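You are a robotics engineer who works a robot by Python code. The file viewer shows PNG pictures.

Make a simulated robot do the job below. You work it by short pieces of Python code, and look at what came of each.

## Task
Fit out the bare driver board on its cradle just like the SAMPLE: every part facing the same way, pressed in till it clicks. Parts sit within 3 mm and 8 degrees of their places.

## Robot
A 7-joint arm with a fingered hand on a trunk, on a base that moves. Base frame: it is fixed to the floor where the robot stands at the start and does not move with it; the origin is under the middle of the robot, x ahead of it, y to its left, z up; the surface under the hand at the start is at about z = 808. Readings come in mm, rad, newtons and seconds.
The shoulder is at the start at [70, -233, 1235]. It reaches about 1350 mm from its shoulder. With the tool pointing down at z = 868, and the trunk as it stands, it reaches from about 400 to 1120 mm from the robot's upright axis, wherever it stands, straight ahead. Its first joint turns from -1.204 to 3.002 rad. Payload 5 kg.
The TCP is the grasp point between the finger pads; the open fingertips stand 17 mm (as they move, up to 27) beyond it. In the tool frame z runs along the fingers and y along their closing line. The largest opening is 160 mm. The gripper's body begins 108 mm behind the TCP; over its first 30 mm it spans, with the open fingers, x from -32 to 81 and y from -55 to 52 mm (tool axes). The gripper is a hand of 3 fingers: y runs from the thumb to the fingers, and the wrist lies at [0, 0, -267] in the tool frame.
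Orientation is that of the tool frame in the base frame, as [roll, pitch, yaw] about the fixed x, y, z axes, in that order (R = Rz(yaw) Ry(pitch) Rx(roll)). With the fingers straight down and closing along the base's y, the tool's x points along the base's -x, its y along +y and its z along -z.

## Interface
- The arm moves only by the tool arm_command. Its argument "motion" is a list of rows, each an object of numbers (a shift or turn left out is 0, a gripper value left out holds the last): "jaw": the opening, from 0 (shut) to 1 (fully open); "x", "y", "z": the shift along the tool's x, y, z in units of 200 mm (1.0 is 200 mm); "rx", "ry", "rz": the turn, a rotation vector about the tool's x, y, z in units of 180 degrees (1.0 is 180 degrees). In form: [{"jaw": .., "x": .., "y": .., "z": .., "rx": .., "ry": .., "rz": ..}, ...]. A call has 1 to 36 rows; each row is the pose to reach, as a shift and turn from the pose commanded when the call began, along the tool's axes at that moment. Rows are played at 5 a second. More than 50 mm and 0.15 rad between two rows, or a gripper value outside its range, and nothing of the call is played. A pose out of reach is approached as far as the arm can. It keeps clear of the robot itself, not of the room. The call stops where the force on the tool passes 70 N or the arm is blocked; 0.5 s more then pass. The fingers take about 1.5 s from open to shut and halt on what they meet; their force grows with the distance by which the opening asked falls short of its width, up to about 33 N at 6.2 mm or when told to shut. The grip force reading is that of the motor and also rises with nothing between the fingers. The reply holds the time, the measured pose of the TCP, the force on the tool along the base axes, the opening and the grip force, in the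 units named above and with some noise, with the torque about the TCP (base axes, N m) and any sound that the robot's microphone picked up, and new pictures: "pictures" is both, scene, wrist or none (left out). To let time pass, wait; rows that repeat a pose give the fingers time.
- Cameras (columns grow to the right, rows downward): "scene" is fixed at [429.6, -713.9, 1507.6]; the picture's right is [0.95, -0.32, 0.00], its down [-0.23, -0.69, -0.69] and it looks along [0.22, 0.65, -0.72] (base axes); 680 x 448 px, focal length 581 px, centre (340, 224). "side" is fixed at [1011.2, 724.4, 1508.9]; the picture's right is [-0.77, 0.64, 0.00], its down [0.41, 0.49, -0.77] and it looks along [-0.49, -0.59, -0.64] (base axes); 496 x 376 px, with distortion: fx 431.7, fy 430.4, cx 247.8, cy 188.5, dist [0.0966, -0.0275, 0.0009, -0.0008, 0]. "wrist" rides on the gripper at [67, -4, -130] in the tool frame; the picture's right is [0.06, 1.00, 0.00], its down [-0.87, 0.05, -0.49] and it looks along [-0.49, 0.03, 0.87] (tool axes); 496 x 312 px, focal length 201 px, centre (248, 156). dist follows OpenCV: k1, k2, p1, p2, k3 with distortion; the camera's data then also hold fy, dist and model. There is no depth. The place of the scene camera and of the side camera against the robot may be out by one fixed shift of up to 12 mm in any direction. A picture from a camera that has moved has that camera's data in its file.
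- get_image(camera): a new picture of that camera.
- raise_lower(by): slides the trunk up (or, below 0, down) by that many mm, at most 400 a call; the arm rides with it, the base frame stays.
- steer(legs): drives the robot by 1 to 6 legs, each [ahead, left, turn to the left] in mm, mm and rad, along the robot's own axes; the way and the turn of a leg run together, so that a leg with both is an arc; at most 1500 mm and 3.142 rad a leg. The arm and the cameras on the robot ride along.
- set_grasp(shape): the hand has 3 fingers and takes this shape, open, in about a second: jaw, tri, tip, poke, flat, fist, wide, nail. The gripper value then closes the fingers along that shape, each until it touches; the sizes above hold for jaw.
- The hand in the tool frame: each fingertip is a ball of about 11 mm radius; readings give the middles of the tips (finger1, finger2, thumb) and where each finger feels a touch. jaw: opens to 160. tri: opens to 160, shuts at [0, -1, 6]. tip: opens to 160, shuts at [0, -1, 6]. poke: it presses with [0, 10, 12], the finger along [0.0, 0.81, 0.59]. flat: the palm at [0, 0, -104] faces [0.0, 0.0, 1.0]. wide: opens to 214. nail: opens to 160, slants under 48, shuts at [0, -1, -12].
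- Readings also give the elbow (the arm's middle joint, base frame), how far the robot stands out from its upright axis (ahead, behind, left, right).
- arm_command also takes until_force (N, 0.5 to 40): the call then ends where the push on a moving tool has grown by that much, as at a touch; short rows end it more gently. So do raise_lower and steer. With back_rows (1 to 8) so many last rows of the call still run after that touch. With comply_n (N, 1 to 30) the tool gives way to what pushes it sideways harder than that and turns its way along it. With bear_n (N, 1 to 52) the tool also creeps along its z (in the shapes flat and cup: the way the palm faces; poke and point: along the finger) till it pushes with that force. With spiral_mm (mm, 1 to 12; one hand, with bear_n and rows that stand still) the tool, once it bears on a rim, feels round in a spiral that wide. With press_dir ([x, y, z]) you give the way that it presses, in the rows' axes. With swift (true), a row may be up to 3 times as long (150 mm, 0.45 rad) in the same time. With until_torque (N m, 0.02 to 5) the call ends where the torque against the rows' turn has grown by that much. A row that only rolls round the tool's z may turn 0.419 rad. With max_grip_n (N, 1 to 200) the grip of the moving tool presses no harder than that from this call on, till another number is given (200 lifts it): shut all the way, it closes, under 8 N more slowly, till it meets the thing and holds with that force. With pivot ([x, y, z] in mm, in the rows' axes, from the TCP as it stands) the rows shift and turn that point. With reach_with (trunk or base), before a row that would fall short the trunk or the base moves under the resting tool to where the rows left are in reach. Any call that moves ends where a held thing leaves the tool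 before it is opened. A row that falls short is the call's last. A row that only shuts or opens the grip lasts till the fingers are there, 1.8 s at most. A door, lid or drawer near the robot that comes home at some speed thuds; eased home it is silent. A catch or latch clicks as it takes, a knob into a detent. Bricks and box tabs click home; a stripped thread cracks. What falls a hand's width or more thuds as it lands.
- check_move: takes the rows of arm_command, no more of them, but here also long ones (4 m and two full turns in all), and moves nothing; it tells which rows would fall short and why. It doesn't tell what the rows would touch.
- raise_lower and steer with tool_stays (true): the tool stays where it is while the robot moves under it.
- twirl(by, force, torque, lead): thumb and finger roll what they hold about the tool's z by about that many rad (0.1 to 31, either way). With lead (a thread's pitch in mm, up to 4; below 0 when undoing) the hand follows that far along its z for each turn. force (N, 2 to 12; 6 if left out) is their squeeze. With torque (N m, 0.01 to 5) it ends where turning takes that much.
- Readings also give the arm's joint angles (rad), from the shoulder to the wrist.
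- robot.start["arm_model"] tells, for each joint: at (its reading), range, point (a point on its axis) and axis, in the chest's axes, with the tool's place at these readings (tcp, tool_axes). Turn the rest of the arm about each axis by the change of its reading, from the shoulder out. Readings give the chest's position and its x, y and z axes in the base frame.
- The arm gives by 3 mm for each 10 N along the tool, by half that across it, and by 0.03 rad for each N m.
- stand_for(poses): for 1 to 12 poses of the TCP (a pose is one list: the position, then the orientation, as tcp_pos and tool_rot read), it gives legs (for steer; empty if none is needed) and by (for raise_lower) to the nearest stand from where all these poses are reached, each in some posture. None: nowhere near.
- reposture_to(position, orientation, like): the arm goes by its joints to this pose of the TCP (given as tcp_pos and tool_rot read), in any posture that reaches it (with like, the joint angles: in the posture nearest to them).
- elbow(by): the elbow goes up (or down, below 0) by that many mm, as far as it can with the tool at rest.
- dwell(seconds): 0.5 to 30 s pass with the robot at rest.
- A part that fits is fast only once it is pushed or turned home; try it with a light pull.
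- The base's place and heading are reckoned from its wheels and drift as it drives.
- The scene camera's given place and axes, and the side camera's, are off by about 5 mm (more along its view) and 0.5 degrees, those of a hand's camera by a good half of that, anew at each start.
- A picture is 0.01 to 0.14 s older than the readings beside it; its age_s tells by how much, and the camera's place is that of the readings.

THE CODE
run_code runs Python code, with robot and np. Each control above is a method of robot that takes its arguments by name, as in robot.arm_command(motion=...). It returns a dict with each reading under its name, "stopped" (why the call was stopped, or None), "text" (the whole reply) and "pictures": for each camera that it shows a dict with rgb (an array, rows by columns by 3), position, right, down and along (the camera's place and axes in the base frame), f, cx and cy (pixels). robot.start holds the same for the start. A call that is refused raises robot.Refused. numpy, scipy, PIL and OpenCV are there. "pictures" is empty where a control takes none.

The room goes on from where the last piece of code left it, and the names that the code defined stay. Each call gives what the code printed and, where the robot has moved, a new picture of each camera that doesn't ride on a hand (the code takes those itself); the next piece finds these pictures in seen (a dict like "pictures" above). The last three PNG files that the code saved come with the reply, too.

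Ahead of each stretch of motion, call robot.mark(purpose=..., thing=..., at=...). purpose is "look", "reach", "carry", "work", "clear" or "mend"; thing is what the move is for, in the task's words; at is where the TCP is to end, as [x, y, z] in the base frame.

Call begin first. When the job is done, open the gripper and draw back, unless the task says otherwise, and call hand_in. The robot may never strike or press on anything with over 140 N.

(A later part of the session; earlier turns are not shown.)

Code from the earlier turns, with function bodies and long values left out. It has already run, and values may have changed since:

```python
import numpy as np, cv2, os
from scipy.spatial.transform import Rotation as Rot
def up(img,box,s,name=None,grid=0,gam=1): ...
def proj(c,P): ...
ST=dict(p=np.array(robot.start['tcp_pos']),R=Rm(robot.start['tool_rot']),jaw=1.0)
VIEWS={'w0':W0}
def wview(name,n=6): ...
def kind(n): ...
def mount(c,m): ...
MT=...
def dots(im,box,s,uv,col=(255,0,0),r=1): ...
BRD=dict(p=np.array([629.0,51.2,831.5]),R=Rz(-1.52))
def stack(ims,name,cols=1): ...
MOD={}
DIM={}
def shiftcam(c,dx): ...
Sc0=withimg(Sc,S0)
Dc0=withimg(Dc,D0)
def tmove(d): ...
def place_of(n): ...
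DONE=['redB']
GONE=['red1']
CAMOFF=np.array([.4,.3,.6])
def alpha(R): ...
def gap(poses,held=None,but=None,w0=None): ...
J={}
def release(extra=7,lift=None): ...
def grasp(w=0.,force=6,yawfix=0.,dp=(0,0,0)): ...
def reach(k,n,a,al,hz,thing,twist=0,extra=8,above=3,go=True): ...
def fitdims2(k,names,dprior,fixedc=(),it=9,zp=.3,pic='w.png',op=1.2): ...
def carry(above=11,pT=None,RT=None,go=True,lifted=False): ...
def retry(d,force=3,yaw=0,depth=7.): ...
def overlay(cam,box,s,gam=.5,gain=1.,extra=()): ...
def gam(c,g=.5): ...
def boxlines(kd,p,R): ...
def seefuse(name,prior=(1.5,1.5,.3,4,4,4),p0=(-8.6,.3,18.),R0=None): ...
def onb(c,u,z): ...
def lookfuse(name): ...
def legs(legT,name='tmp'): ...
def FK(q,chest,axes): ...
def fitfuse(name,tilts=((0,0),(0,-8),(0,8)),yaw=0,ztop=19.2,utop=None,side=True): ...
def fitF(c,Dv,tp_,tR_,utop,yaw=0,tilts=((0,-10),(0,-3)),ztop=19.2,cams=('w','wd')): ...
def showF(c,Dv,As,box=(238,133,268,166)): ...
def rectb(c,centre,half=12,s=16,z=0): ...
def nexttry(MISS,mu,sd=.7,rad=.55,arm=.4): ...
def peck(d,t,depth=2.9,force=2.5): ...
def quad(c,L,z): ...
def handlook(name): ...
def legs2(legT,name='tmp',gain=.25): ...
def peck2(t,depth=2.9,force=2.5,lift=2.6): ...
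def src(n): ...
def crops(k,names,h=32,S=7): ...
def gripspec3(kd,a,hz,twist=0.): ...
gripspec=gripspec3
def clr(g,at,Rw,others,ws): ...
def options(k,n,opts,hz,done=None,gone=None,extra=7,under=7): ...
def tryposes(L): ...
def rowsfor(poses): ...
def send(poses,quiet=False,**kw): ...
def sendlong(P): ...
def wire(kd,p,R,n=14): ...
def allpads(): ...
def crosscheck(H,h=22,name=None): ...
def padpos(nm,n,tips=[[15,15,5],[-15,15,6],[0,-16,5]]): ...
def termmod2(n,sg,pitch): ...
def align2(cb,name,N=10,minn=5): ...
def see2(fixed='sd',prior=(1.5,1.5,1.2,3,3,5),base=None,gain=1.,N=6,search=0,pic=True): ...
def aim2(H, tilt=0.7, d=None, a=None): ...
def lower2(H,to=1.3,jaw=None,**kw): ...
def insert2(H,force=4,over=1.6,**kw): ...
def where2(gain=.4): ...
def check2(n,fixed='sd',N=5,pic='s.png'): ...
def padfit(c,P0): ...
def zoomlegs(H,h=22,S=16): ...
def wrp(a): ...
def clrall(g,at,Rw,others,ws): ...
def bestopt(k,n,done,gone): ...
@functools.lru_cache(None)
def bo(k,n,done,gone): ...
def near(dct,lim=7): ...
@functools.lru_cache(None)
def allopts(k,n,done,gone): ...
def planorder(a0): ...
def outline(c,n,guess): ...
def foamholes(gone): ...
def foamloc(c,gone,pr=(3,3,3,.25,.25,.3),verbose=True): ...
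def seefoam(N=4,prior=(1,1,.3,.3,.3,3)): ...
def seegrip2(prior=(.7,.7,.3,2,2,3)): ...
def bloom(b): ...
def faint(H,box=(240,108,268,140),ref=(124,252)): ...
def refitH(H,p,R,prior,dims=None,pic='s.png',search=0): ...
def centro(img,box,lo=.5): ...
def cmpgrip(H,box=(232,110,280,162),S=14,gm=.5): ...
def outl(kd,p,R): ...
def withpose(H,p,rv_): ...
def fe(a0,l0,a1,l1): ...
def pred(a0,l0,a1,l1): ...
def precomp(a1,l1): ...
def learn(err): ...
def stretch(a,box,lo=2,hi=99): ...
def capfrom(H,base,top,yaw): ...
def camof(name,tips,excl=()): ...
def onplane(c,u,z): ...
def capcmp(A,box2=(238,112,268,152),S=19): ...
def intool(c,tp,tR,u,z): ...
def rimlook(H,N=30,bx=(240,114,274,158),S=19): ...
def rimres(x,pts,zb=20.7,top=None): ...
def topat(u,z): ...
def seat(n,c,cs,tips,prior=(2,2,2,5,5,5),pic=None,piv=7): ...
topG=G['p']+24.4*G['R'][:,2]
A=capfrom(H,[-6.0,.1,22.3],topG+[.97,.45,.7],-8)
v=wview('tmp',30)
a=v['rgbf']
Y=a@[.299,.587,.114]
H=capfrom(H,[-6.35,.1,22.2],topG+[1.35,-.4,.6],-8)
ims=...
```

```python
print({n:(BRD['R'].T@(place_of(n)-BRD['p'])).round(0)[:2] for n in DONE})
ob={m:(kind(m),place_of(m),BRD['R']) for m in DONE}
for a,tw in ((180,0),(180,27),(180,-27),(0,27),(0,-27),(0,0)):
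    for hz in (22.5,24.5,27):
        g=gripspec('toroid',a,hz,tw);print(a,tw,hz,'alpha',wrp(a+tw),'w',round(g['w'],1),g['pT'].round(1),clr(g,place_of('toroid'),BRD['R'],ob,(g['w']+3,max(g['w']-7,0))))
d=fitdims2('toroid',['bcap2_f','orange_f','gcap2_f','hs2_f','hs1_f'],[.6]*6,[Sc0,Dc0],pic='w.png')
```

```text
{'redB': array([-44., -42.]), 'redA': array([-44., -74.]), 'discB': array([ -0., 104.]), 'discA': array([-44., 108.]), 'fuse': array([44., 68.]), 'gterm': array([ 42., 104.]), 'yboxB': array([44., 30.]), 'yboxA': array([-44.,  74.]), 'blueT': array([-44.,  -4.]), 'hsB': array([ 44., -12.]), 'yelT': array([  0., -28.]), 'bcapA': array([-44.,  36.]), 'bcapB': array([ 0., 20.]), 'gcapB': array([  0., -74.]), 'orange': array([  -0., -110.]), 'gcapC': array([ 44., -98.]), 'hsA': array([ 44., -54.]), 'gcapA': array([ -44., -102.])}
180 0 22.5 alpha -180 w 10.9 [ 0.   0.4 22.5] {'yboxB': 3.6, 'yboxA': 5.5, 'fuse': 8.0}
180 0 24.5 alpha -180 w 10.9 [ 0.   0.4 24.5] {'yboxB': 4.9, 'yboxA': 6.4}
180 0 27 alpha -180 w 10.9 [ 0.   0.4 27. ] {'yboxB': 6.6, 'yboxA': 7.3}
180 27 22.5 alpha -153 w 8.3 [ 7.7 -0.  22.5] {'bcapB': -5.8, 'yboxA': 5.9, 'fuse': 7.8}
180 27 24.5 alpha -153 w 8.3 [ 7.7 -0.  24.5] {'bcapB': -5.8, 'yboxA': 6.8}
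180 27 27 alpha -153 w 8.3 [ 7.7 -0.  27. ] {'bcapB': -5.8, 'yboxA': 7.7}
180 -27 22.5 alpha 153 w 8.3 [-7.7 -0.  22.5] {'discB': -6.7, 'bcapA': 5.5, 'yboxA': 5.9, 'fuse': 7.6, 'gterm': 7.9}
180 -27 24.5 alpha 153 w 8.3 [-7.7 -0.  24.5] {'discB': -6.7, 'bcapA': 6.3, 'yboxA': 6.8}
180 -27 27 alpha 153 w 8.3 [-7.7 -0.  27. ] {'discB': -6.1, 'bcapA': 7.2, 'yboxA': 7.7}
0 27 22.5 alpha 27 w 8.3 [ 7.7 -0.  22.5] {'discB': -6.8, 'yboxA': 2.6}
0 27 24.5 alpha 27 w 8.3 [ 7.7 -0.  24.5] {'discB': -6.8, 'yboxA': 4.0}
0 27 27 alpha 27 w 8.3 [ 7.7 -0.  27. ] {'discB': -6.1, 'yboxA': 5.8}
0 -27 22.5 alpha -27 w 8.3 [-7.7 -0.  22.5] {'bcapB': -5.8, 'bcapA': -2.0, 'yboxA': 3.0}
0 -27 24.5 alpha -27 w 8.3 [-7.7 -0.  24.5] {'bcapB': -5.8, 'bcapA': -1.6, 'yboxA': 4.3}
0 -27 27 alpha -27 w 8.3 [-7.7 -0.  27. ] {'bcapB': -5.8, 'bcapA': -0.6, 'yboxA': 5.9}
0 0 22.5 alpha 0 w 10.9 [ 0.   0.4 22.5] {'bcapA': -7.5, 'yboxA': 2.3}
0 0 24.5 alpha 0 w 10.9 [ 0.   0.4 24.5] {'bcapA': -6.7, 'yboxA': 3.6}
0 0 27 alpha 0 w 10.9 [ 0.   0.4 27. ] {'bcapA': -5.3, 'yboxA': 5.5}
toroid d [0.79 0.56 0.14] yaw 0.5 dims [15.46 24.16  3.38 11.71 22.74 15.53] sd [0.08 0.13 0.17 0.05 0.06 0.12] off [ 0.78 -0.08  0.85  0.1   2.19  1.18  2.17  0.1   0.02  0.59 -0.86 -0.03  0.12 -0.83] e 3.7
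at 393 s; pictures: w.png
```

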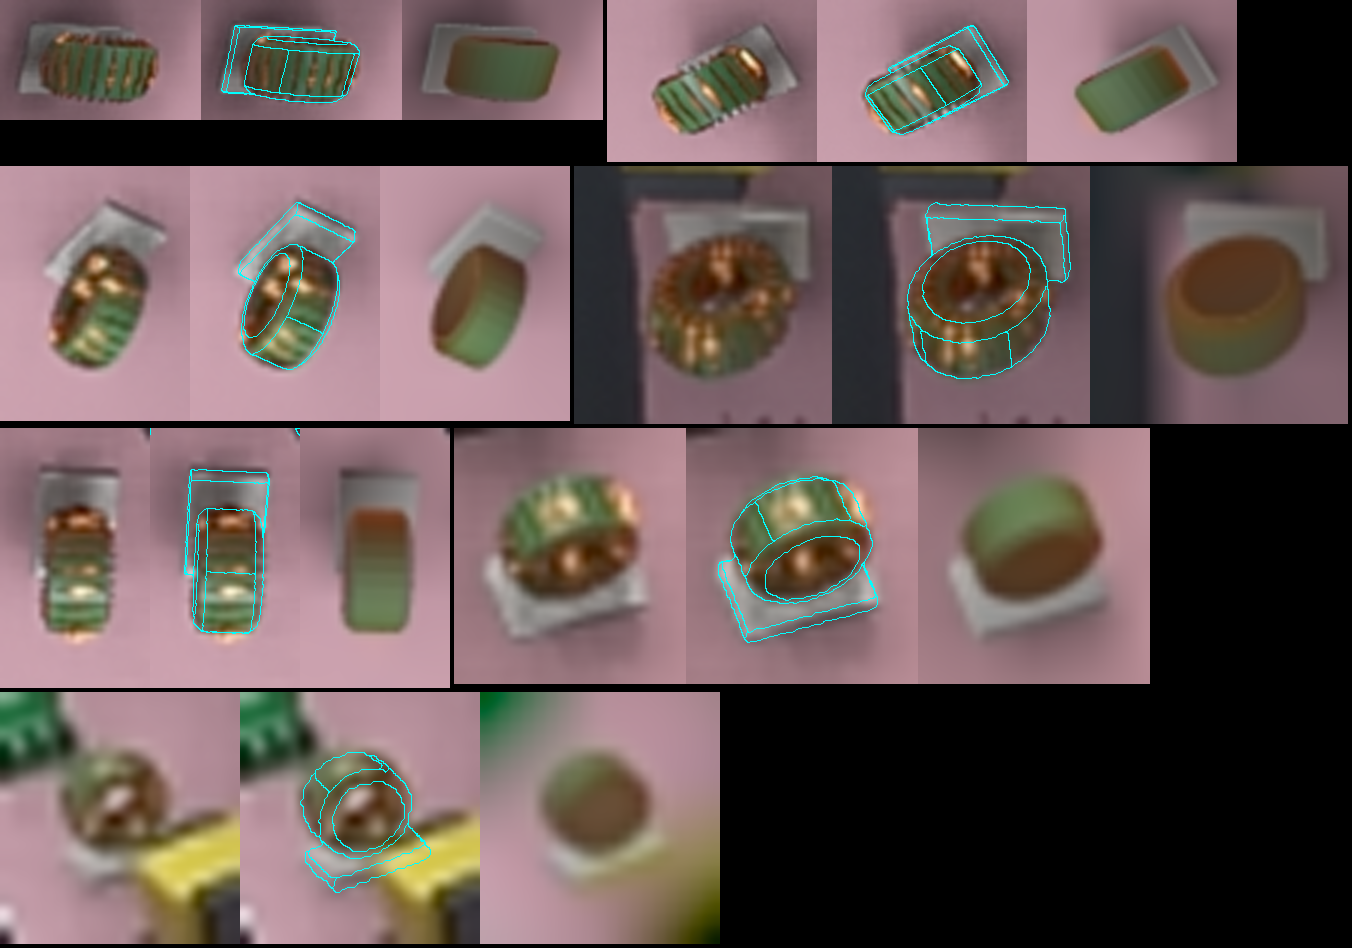

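```python
DIM['toroid']=d
tryposes([([625,-294,845],-90),(place_of('toroid')+[0,0,45],-180),(place_of('toroid')+[0,0,23],-186)])
Hf=reach('toroid','toroid',-180,-90,23.5,'toroid coil',extra=9,above=3)
```

```text
7 every row is in reach
grip [ 0.    0.41 23.5 ] w 11.3 tcp [ 624.71 -293.46  837.5 ] alpha -90
path rows 10 top 884 gap (14.0, 'gcapA', 0)
t 395.5 tcp [624.0, -294.7, 841.9] err [-0.71 -1.24  1.4 ] rot err deg [ 0.3   0.01 -0.23] F [-0.3, 0.2, -0.7] T [-0.01, -0.01, 0.0] w 20.3 ff 0.0 stop None
   | joints allow a turn about the tool's z of: [4.887, -1.047]
foamloc [-0.94  3.24 -0.04 -0.09  0.02  0.11] n 20 [np.str_('bcap2'), np.str_('disc2'), np.str_('hs1'), np.str_('hs2'), np.str_('red1'), np.str_('red2'), np.str_('ybox1'), np.str_('ybox2'), np.str_('yelT')] rms 0.07
foam: tool [ 623.77 -295.06  842.49] err [-0.93 -1.6   1.99] part in tool [ 0.56 -0.9  28.46] want [ 0.    0.41 23.5 ] turn [-0.51 -0.01  1.64] e 3.7 on grid [ 0.25 -0.2   0.04]
at 396 s; pictures: scene, side, s.png, w.png
```

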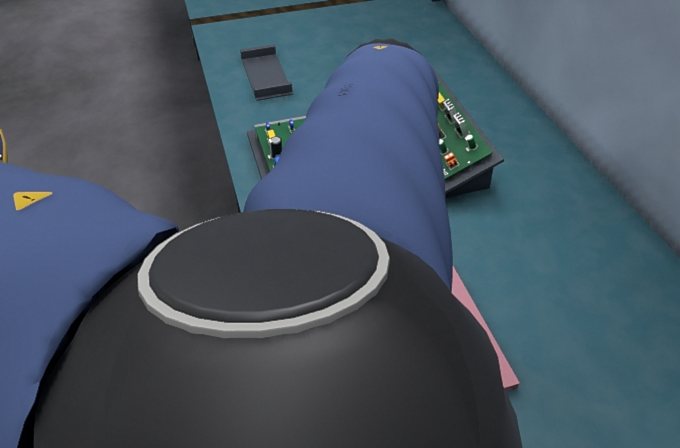

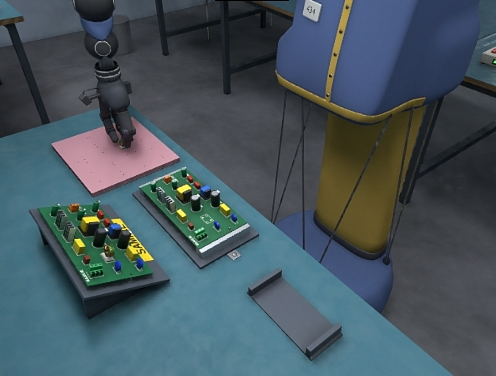

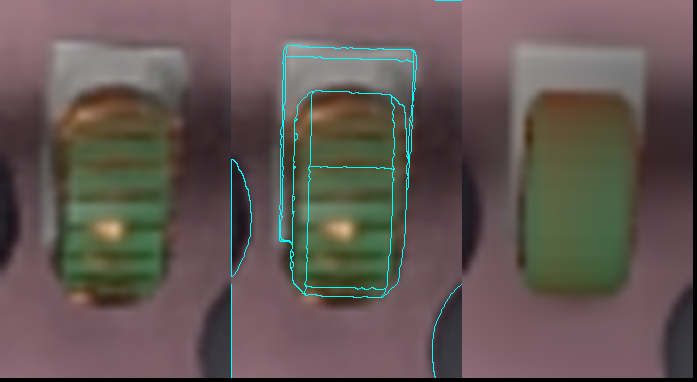

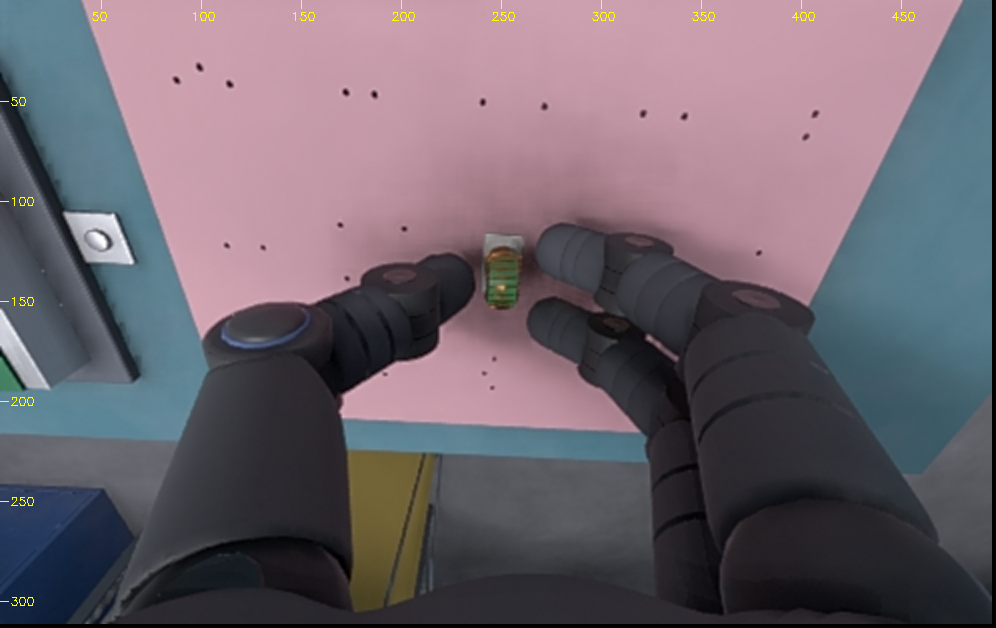

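```python
DIM['toroid']=[15.6,24.4,3.4,11.9,24.0,15.5]
Hf=J['Hf'];p=tmove(Hf['p']-[.2,-.15,0]-np.array([0,.7,23.0]));J['r']=send([(p,ST['R'],None)]);Hf=seefoam()
```

```text
t 396.1 tcp [626.2, -292.4, 837.3] err [2.01 1.22 0.26] rot err deg [ 0.3   0.01 -0.23] F [0.4, 0.1, -0.1] T [0.02, 0.0, 0.03] w 20.3 ff 0.0 stop None
   | joints allow a turn about the tool's z of: [4.887, -1.047]
foamloc [-0.99  1.05 -0.74 -0.09  0.11  0.14] n 20 [np.str_('bcap2'), np.str_('disc2'), np.str_('hs1'), np.str_('hs2'), np.str_('orange'), np.str_('red1'), np.str_('red2'), np.str_('ybox1'), np.str_('ybox2'), np.str_('yelT')] rms 0.07
foam: tool [ 625.13 -293.28  836.84] err [ 0.95  0.34 -0.2 ] part in tool [-0.74  0.83 22.33] want [ 0.    0.41 23.5 ] turn [-0.12 -0.21  2.25] e 3.7 on grid [ 0.19 -0.23  0.5 ]
at 396 s; pictures: scene, side, s.png, w.png
```

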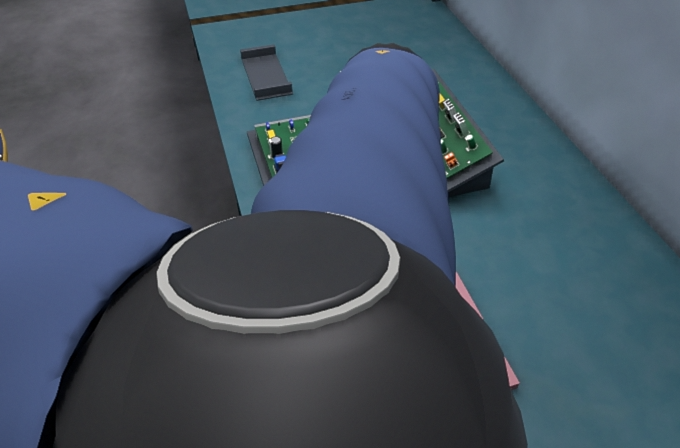

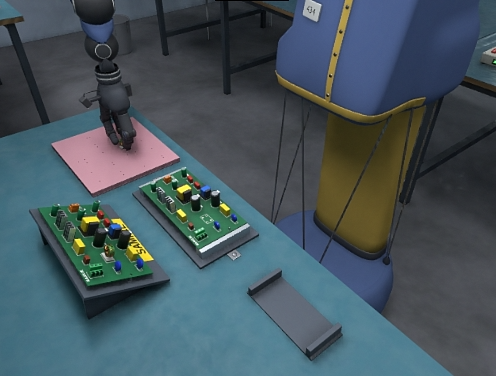

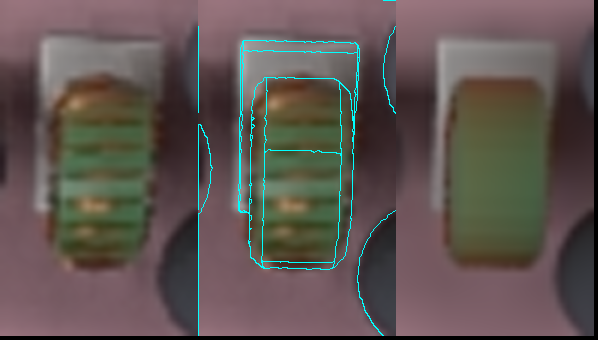

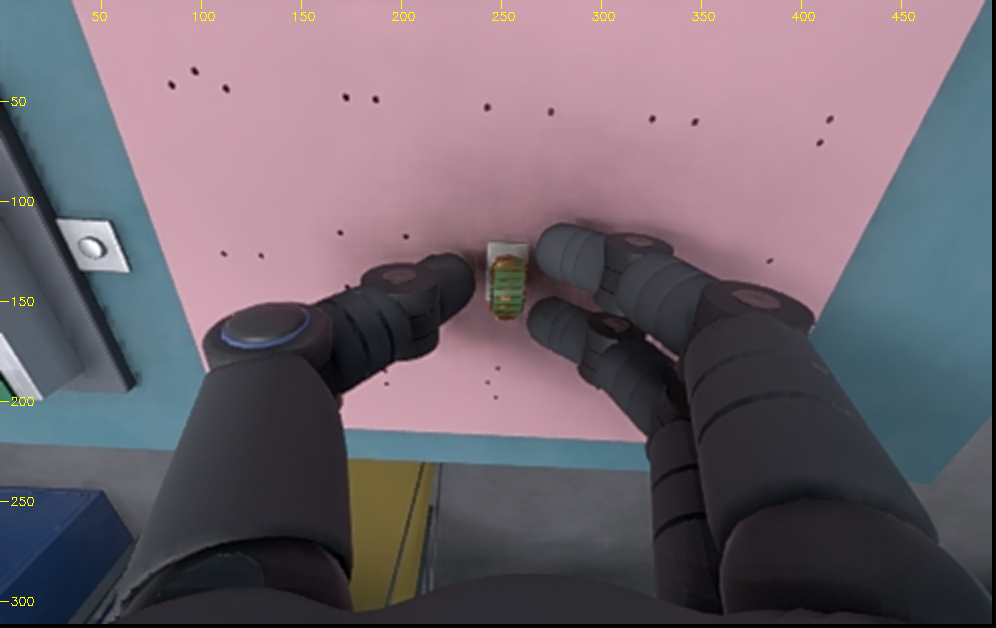

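```python
J['g']['pT']=np.array([-.4,.7,22.6]);grasp(w=2,force=7);G=seegrip2()
```

```text
t 397.6 tcp [625.7, -292.7, 837.3] err [0.91 0.71 0.2 ] rot err deg [ 0.3   0.01 -0.23] F [-0.1, -2.0, 0.2] T [-0.01, 0.0, 0.02] w 7.2 ff 7.7 stop None
   | mean force: [-0.01, -1.09, -0.05]
   | touch: [[11.9, 7.4, 6.4], [-13.8, 5.9, 6.1], [-0.6, -6.1, 1.9]]
   | joints allow a turn about the tool's z of: [4.887, -1.047]
[[15.7, 16.1, 5.5], [-15.1, 14.2, 7.0], [-0.1, -15.6, 5.1]]
foamloc [-0.78  0.92 -0.78 -0.06  0.15  0.14] n 20 [np.str_('bcap2'), np.str_('disc2'), np.str_('hs1'), np.str_('hs2'), np.str_('red1'), np.str_('red2'), np.str_('ybox1'), np.str_('ybox2'), np.str_('yelT')] rms 0.07
grid says [-0.18  0.21 22.82] [-0.21 -0.11  0.09] fit [-0.64  0.36 23.13] [ 2.5   0.13 -0.99] e 3.4
at 398 s; pictures: scene, side, d.png
```

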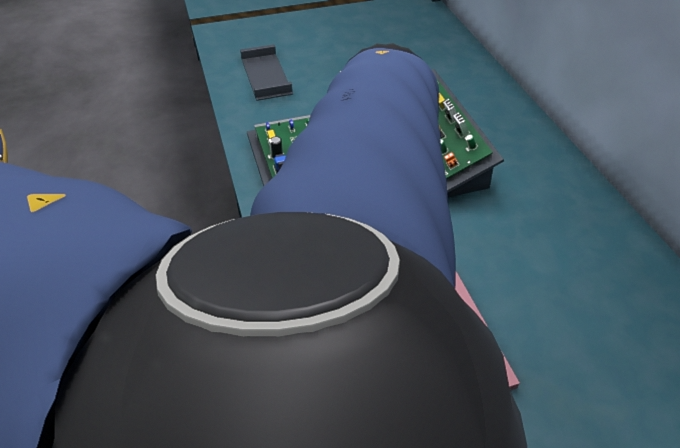

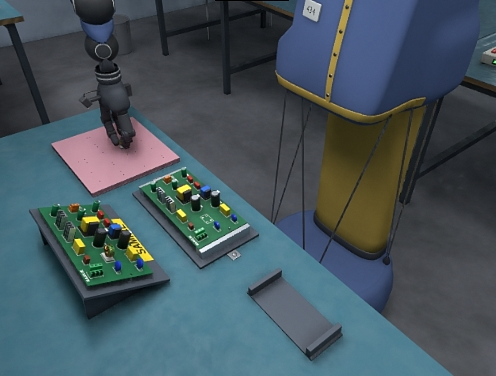

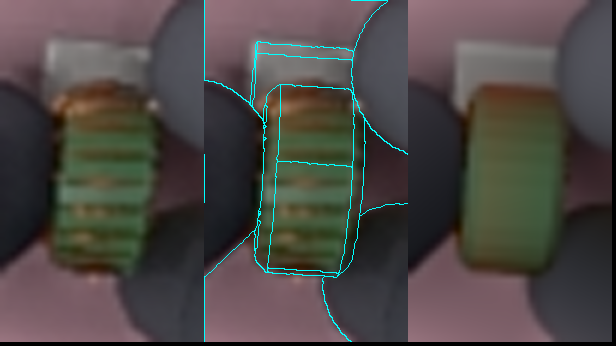

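```python
g=J['g'];RTc=g['RT']@Rot.from_rotvec(np.radians([1.5,0,-2.])).as_matrix()
P=carry(above=12.5,pT=[-.4,.3,22.9],RT=RTc,go=False);print(robot.check_move(motion=rowsfor(P))['text'].split('\n')[0],[round(alpha(q[1])) for q in P][-3:])
carry(above=12.5,pT=[-.4,.3,22.9],RT=RTc);J['base']=dict(p=np.array([-.5,.3,22.9]),R=G['R'])
H=see2(prior=(1.5,1.5,.4,3,3,6),search=1.4);zoomlegs(H,h=28,S=12)
```

```text
path rows 18 top 905 gap (5.6, 'bcapB', 15)
every row is in reach [-176, 178, 178]
path rows 18 top 905 gap (5.6, 'bcapB', 15)
t 401.5 tcp [630.5, 116.8, 865.5] err [ 0.01  0.51 -1.38] rot err deg [ 0.05 -0.31  0.1 ] F [-0.3, -0.3, -0.6] T [-0.01, 0.02, 0.0] w 6.8 ff 4.7 stop None
   | touch: [[12.3, 7.1, 5.8], [-14.4, 5.1, 5.8], [-2.3, -6.0, 4.5]]
   | joints allow a turn about the tool's z of: [5.934, 0.0]
[[15.7, 16.1, 5.5], [-15.1, 14.2, 7.0], [-0.1, -15.6, 5.1]]
4 0.03 0.09] n 3898 ncc 0.83 tool [632.65 117.78 865.85] err [ 2.16  1.49 -1.04]

part in tool [-0.13 -1.09 24.16] [-0.68  4.79 -3.11] sd [0.05 0.11 0.16 0.58 0.37 0.41] e 4.1 
  LEGS off [0.5  1.55 3.71] turn [-2.14  4.13 -1.06]
at 402 s; pictures: scene, side, s.png, t.png
```

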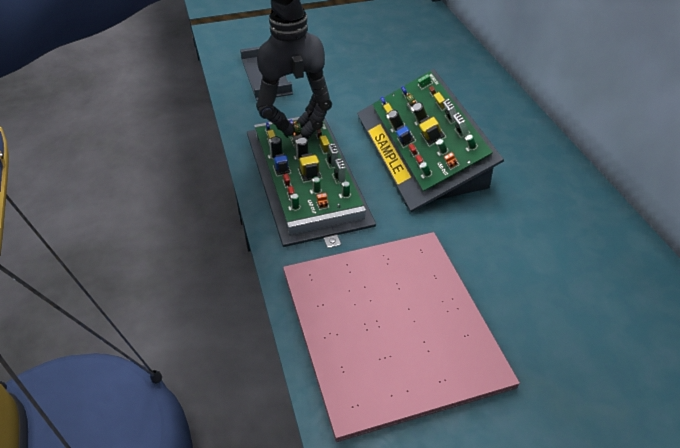

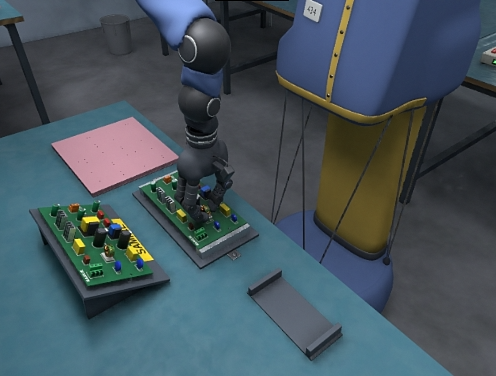

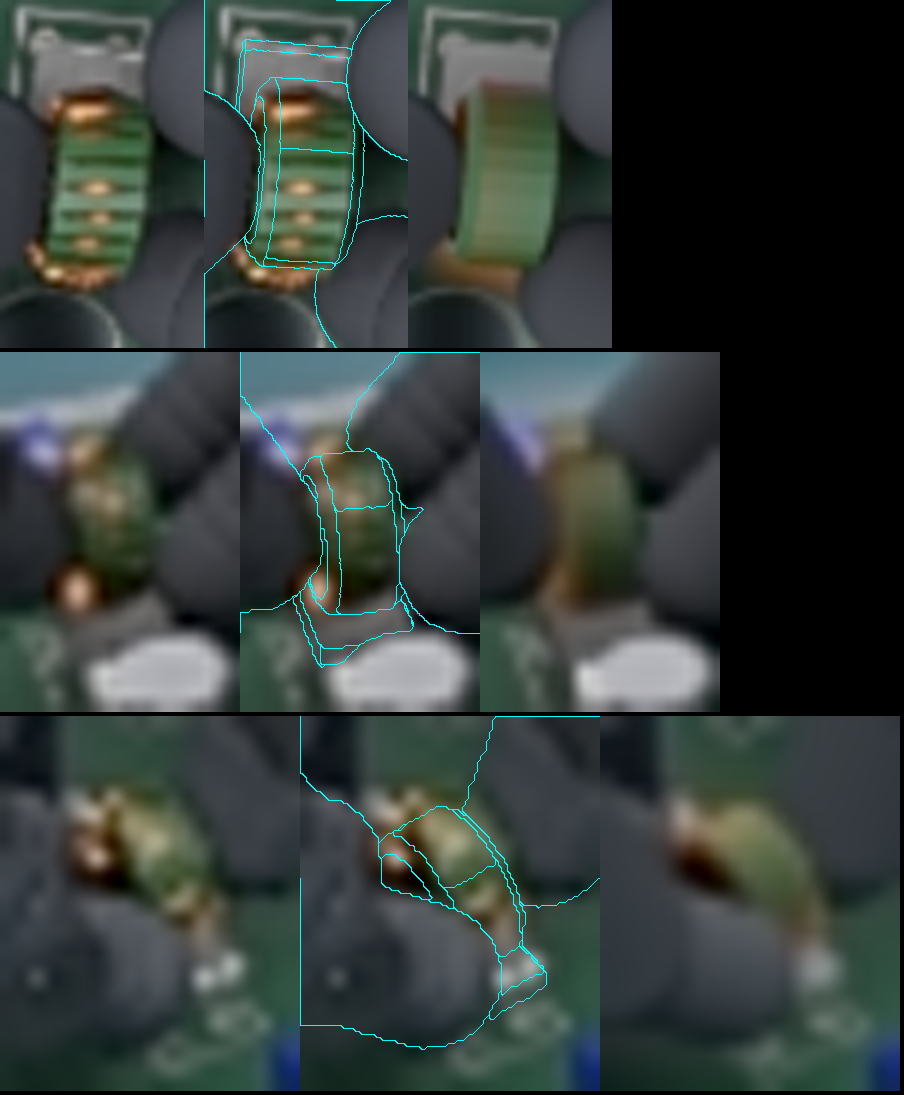

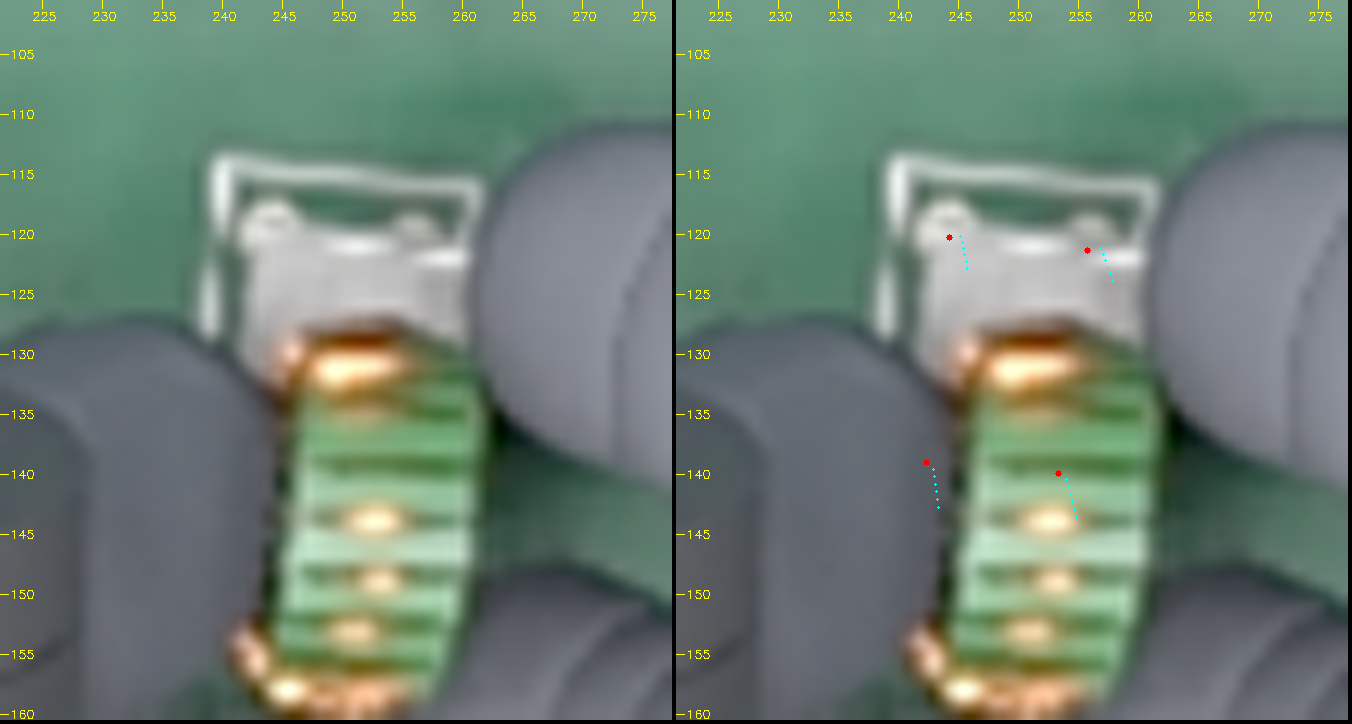

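```python
def torline(p,R):
    d=DIM['toroid'];t=np.linspace(0,2*np.pi,70);s=np.linspace(-1,1,16);bx_,by_=d[0]/2,d[1]/2;L=[]
    for z in (0,d[2]):L+=[np.c_[s*bx_,0*s+by_,0*s+z],np.c_[s*bx_,0*s-by_,0*s+z],np.c_[0*s+bx_,s*by_,0*s+z],np.c_[0*s-bx_,s*by_,0*s+z]]
    for x in (-5.2,5.2):L.append(np.c_[0*t+x,11.7*np.cos(t),d[5]+11.7*np.sin(t)])
    return p+np.concatenate(L)@R.T
def torcmp(A,bx=(236,114,268,166),S=16,N=16):
    a=J['vg']['rgbf'];b=A['c']['rgbf'];ims=[]
    for im,c,p,R,k in ((a,G['c'],G['tp']+G['tR']@G['p0'],G['tR']@G['R0'],1.9),(b,A['c'],A['pw'],A['Rw'],1.4)):
        i1=up(im*k,bx,S,None,2,.9);i2=i1.copy();dots(i2,bx,S,proj(c,torline(p,R)),(0,255,255),1)
        if im is b:dots(i2,bx,S,proj(c,allpads()),(255,0,0),3)
        ims+=[i1,i2]
    stack(ims,'t.png',4)
torcmp(H)
```

```text
at 402 s; pictures: none, as the robot has not moved
```

View /workdir/runs/start0/t.png

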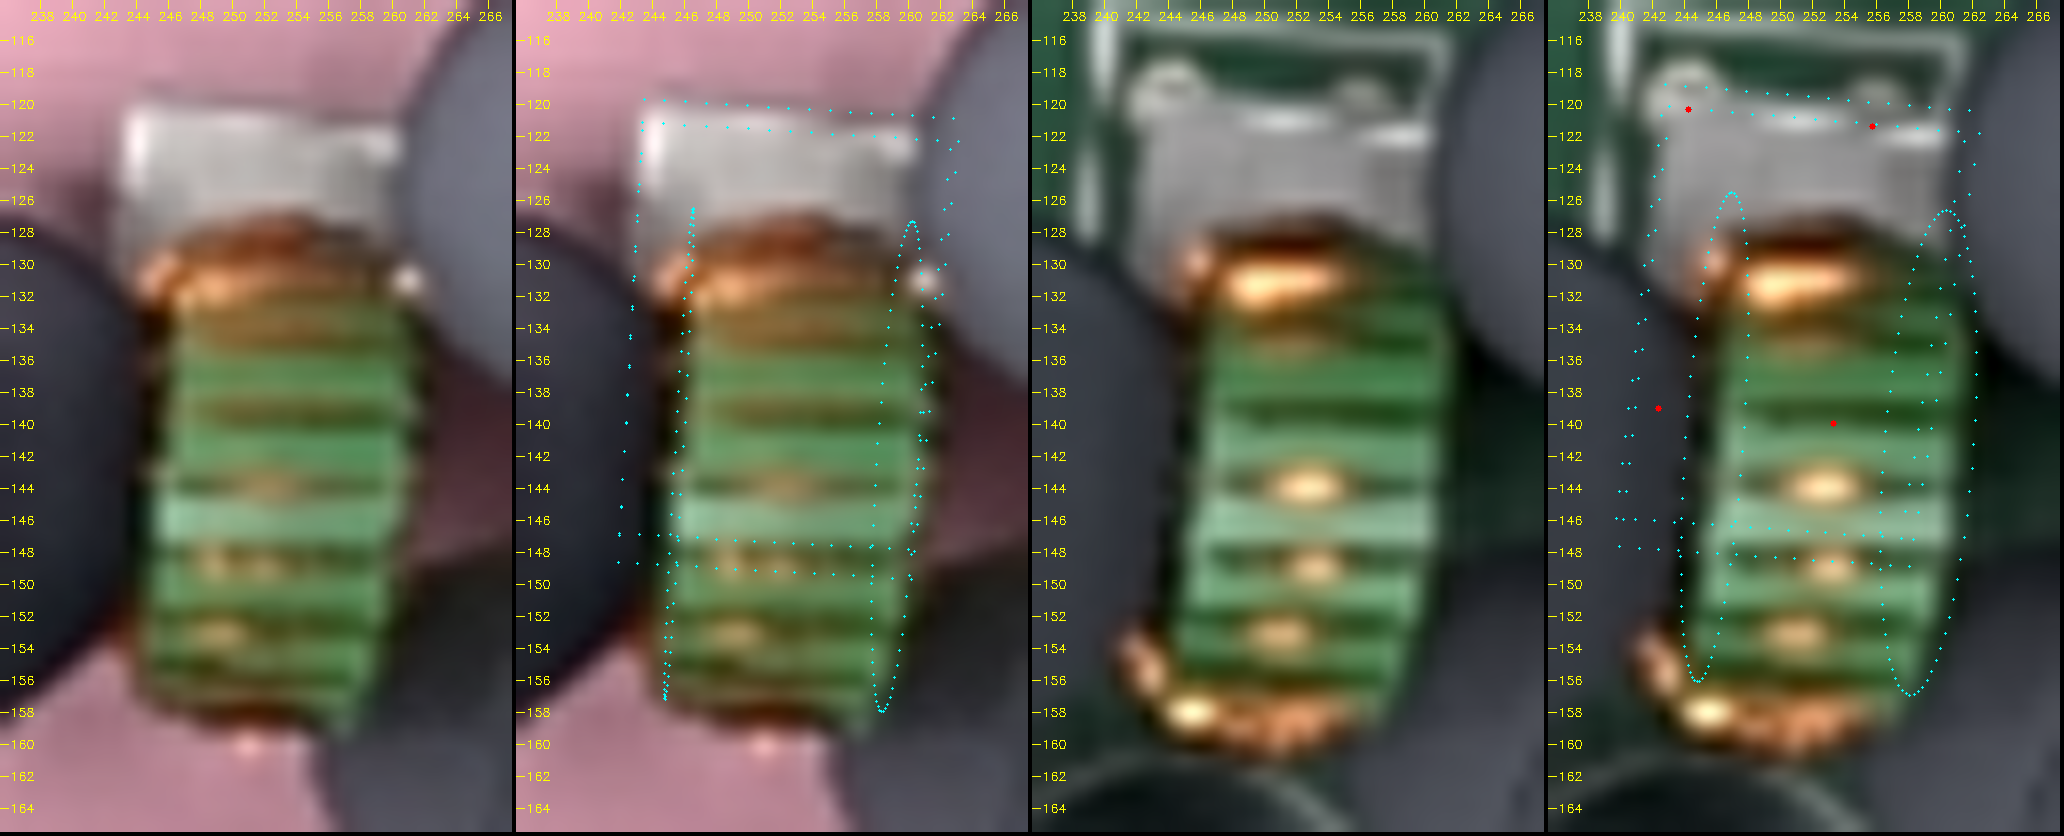

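```python
from scipy import ndimage as ni
vf=VIEWS['toroid_f'];cf,_=foamloc(shiftcam(mount(vf,MT),CAMOFF+[0,0,1.3]),[k for k in GONE if k!='toroid'])
def edge_rows(a,cols,r0,r1,ch):
    out=[]
    for u in cols:
        rr=np.arange(r0,r1,.05);pr=ni.map_coordinates(a[...,ch] if ch<3 else a@[.299,.587,.114],[rr,0*rr+u],order=3);d=np.gradient(pr);out.append(rr[np.argmax(d)])
    return np.array(out)
def edge_cols(a,rows,c0,c1,ch):
    out=[]
    for u in rows:
        rr=np.arange(c0,c1,.05);pr=ni.map_coordinates(a[...,ch] if ch<3 else a@[.299,.587,.114],[0*rr+u,rr],order=3);d=np.gradient(pr);out.append(rr[np.argmax(d)])
    return np.array(out)
ims=[];bx=(238,114,268,136);S=20
for a,c_,p_,R_,k in ((vf['rgbf'],cf,J['pw'],J['Rw'],1.6),(J['vg']['rgbf'],G['c'],J['pw'],J['Rw'],1.6),(H['c']['rgbf'],H['c'],H['tp']+H['tR']@G['p0'],H['tR']@G['R0'],1.2)):
    i1=up(a*k,bx,S,None,2,1);i2=i1.copy();dots(i2,bx,S,proj(c_,torline(p_,R_)),(0,255,255),2);ims+=[i1,i2]
    U=proj(c_,p_+np.array([[-7.8,12.2,0],[7.8,12.2,0],[-7.8,12.2,3.4],[7.8,12.2,3.4],[-7.8,6,3.4],[-7.8,-12.2,3.4]])@R_.T);print(U.round(2).tolist())
    print(' rows',edge_rows(a,range(246,260,2),118,124,3),' cols',edge_cols(a,range(123,130),240.5,245.5,3))
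stack(ims[0::2]+ims[1::2],'t.png',3)
```

```text
foamloc [-0.99  1.05 -0.74 -0.09  0.11  0.14] n 20 [np.str_('bcap2'), np.str_('disc2'), np.str_('hs1'), np.str_('hs2'), np.str_('orange'), np.str_('red1'), np.str_('red2'), np.str_('ybox1'), np.str_('ybox2'), np.str_('yelT')] rms 0.07
[[244.01, 120.13], [263.36, 121.31], [243.94, 121.58], [263.65, 122.77], [243.52, 128.94], [242.38, 149.02]]
 rows [120.6  120.65 120.7  121.45 121.55 121.6  121.55]  cols [243.4  243.35 243.35 243.3  243.3  243.25 243.3 ]
[[243.5, 119.72], [262.87, 120.9], [243.42, 121.16], [263.16, 122.36], [243.01, 128.53], [241.89, 148.66]]
 rows [120.35 120.5  120.5  120.55 120.7  121.6  121.5 ]  cols [243.35 243.25 243.05 243.15 242.5  242.5  242.5 ]
[[243.5, 119.72], [262.87, 120.9], [243.42, 121.16], [263.16, 122.36], [243.01, 128.53], [241.89, 148.66]]
 rows [118.   119.4  120.05 120.2  120.15 118.45 121.35]  cols [242.45 242.4  242.1  242.   241.9  241.7  241.4 ]
at 402 s; pictures: t.png
```

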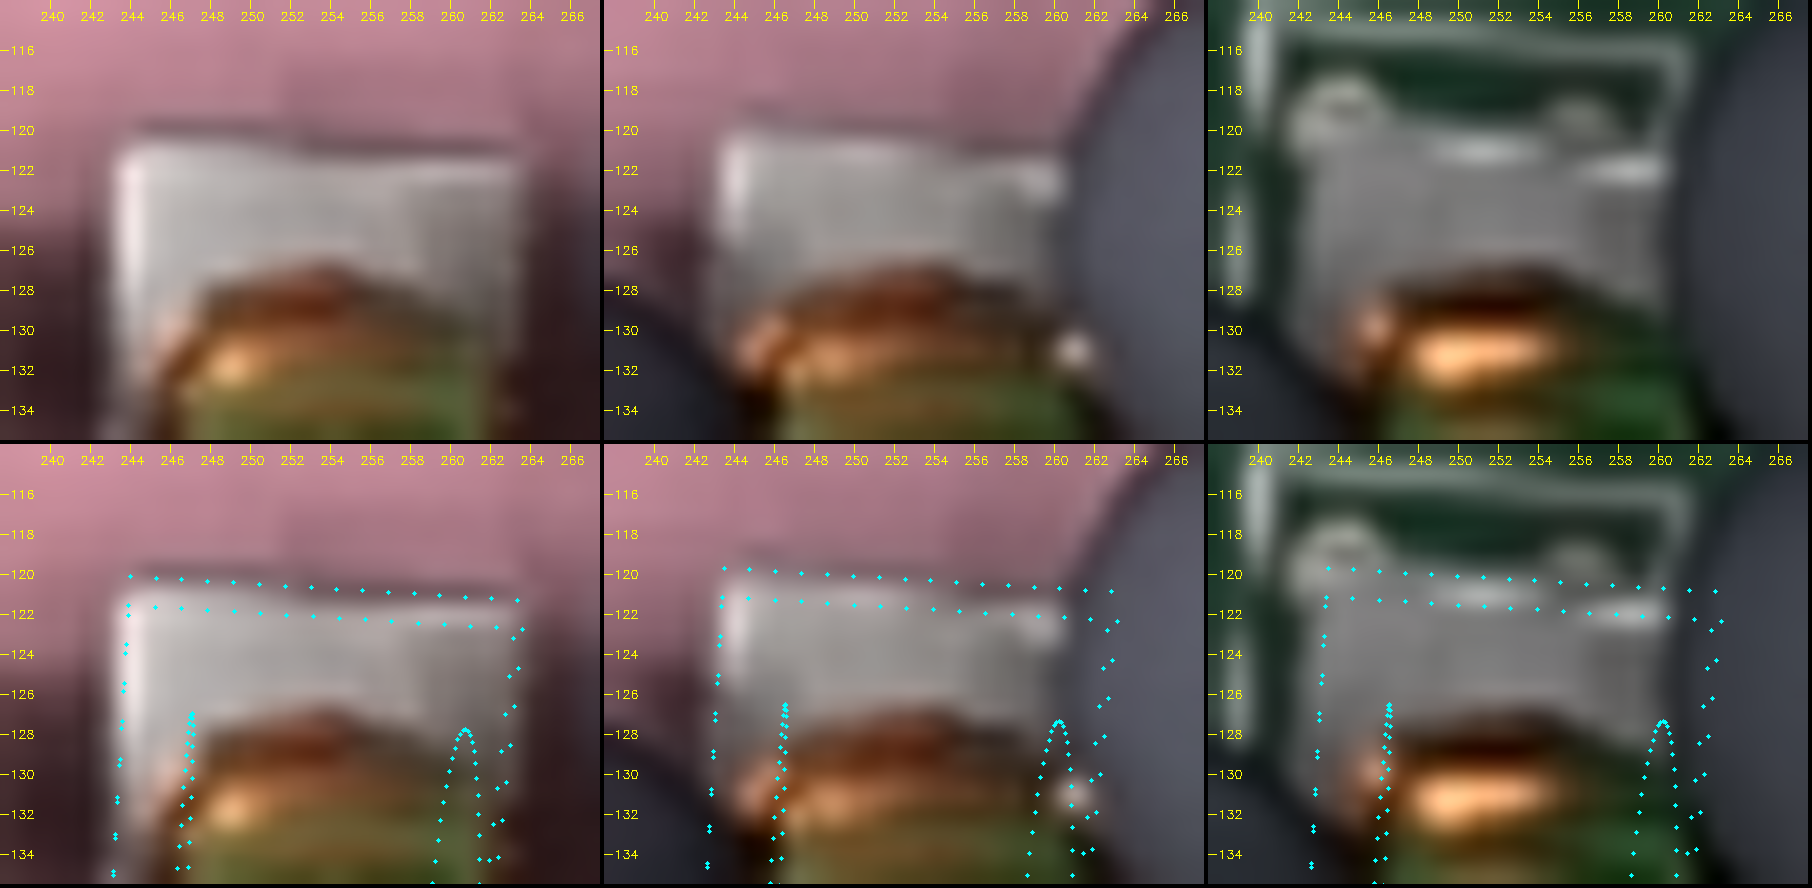

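```python
A=withpose(H,[-.25,-1.2,22.95],[0,3.8,-4.5])
for tl in (0,.5,.9):
    p,R,h=aim2(A,tilt=tl);print(tl,p.round(1),round(h,1),round(alpha(R),1),[gap([(p-[0,0,z],R,w/160)]) for z,w in ((h,7),(h+6.5,7),(h+6.5,14))],robot.check_move(motion=rowsfor([(p-[0,0,h-1.5],R,None),(p-[0,0,h+8],R,None)]))['text'].split('\n')[0][:150])
```

```text
(array([0.5 , 1.53, 4.91]), array([-1.44,  3.14, -2.44]))
0 [632.1 116.3 865.8] 4.9 175.4 [(8.3, 'discB', 0), (6.0, 'yboxB', 0), (4.2, 'yboxB', 0)] every row is in reach
0.5 [631.3 116.  865.9] 4.9 175.4 [(8.3, 'discB', 0), (6.7, 'yboxB', 0), (4.8, 'yboxB', 0)] every row is in reach
0.9 [630.6 115.7 865.9] 4.9 175.4 [(8.4, 'discB', 0), (7.3, 'yboxB', 0), (5.3, 'yboxA', 0)] every row is in reach
at 402 s; pictures: scene, side
```

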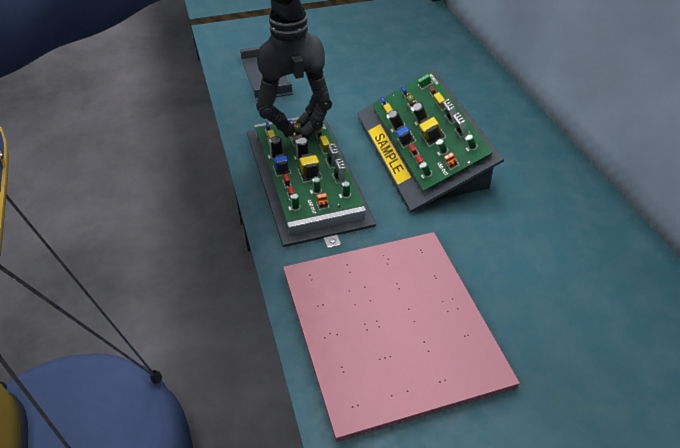

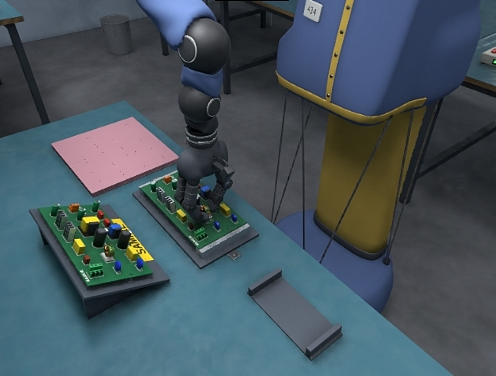

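```python
lower2(A,to=1.8,tilt=.9);H2=see2(gain=.6,prior=(.5,.5,.05,1,2,2),N=12);H=withpose(H2,[-.25,-1.2,22.95],[0,3.8,-4.5])
a=H['c']['rgbf'];print(' rows',edge_rows(a,range(246,260,2),118,124,3),' cols',edge_cols(a,range(122,130),240.5,245.5,3))
bx=(236,112,268,164);S=16;ims=[]
for cc_,AA in ((A['c'],A),(H['c'],H)):
    i1=up(cc_['rgbf']*1.3,bx,S,None,2,.9);i2=i1.copy();dots(i2,bx,S,proj(cc_,torline(AA['pw'],AA['Rw'])),(0,255,255),1);dots(i2,bx,S,proj(cc_,allpads()),(255,0,0),3);ims+=[i1,i2]
stack(ims,'t.png',4)
```

```text
t 402.3 tcp [629.3, 116.0, 864.3] err [-1.31  0.34  1.52] rot err deg [ 0.15 -0.45 -0.02] F [-0.1, 0.4, 0.2] T [0.03, 0.0, 0.02] w 6.8 ff 5.1 stop None
   | touch: [[12.2, 6.4, 5.9], [-14.4, 4.9, 6.1], [-1.6, -6.4, 4.5]]
   | joints allow a turn about the tool's z of: [5.934, 0.0]
[[15.7, 16.1, 5.5], [-15.1, 14.2, 7.0], [-0.1, -15.6, 5.1]]
3 0.03 0.08] n 3893 ncc 0.80 tool [631.04 116.54 863.73] err [0.43 0.88 0.95]

part in tool [-0.14 -1.22 22.92] [ 1.89  4.45 -4.1 ] sd [0.06 0.09 0.05 0.53 0.38 0.43] e 4.0 
  LEGS off [0.26 1.25 2.78] turn [1.79 1.09 0.12]
(array([0.37, 0.93, 2.75]), array([-0.06,  0.37, -0.34]))
 rows [118.   120.35 120.3  120.35 120.1  119.   121.4 ]  cols [242.5  242.5  242.4  242.25 241.9  241.6  241.5  241.35]
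at 402 s; pictures: scene, side, s.png
```

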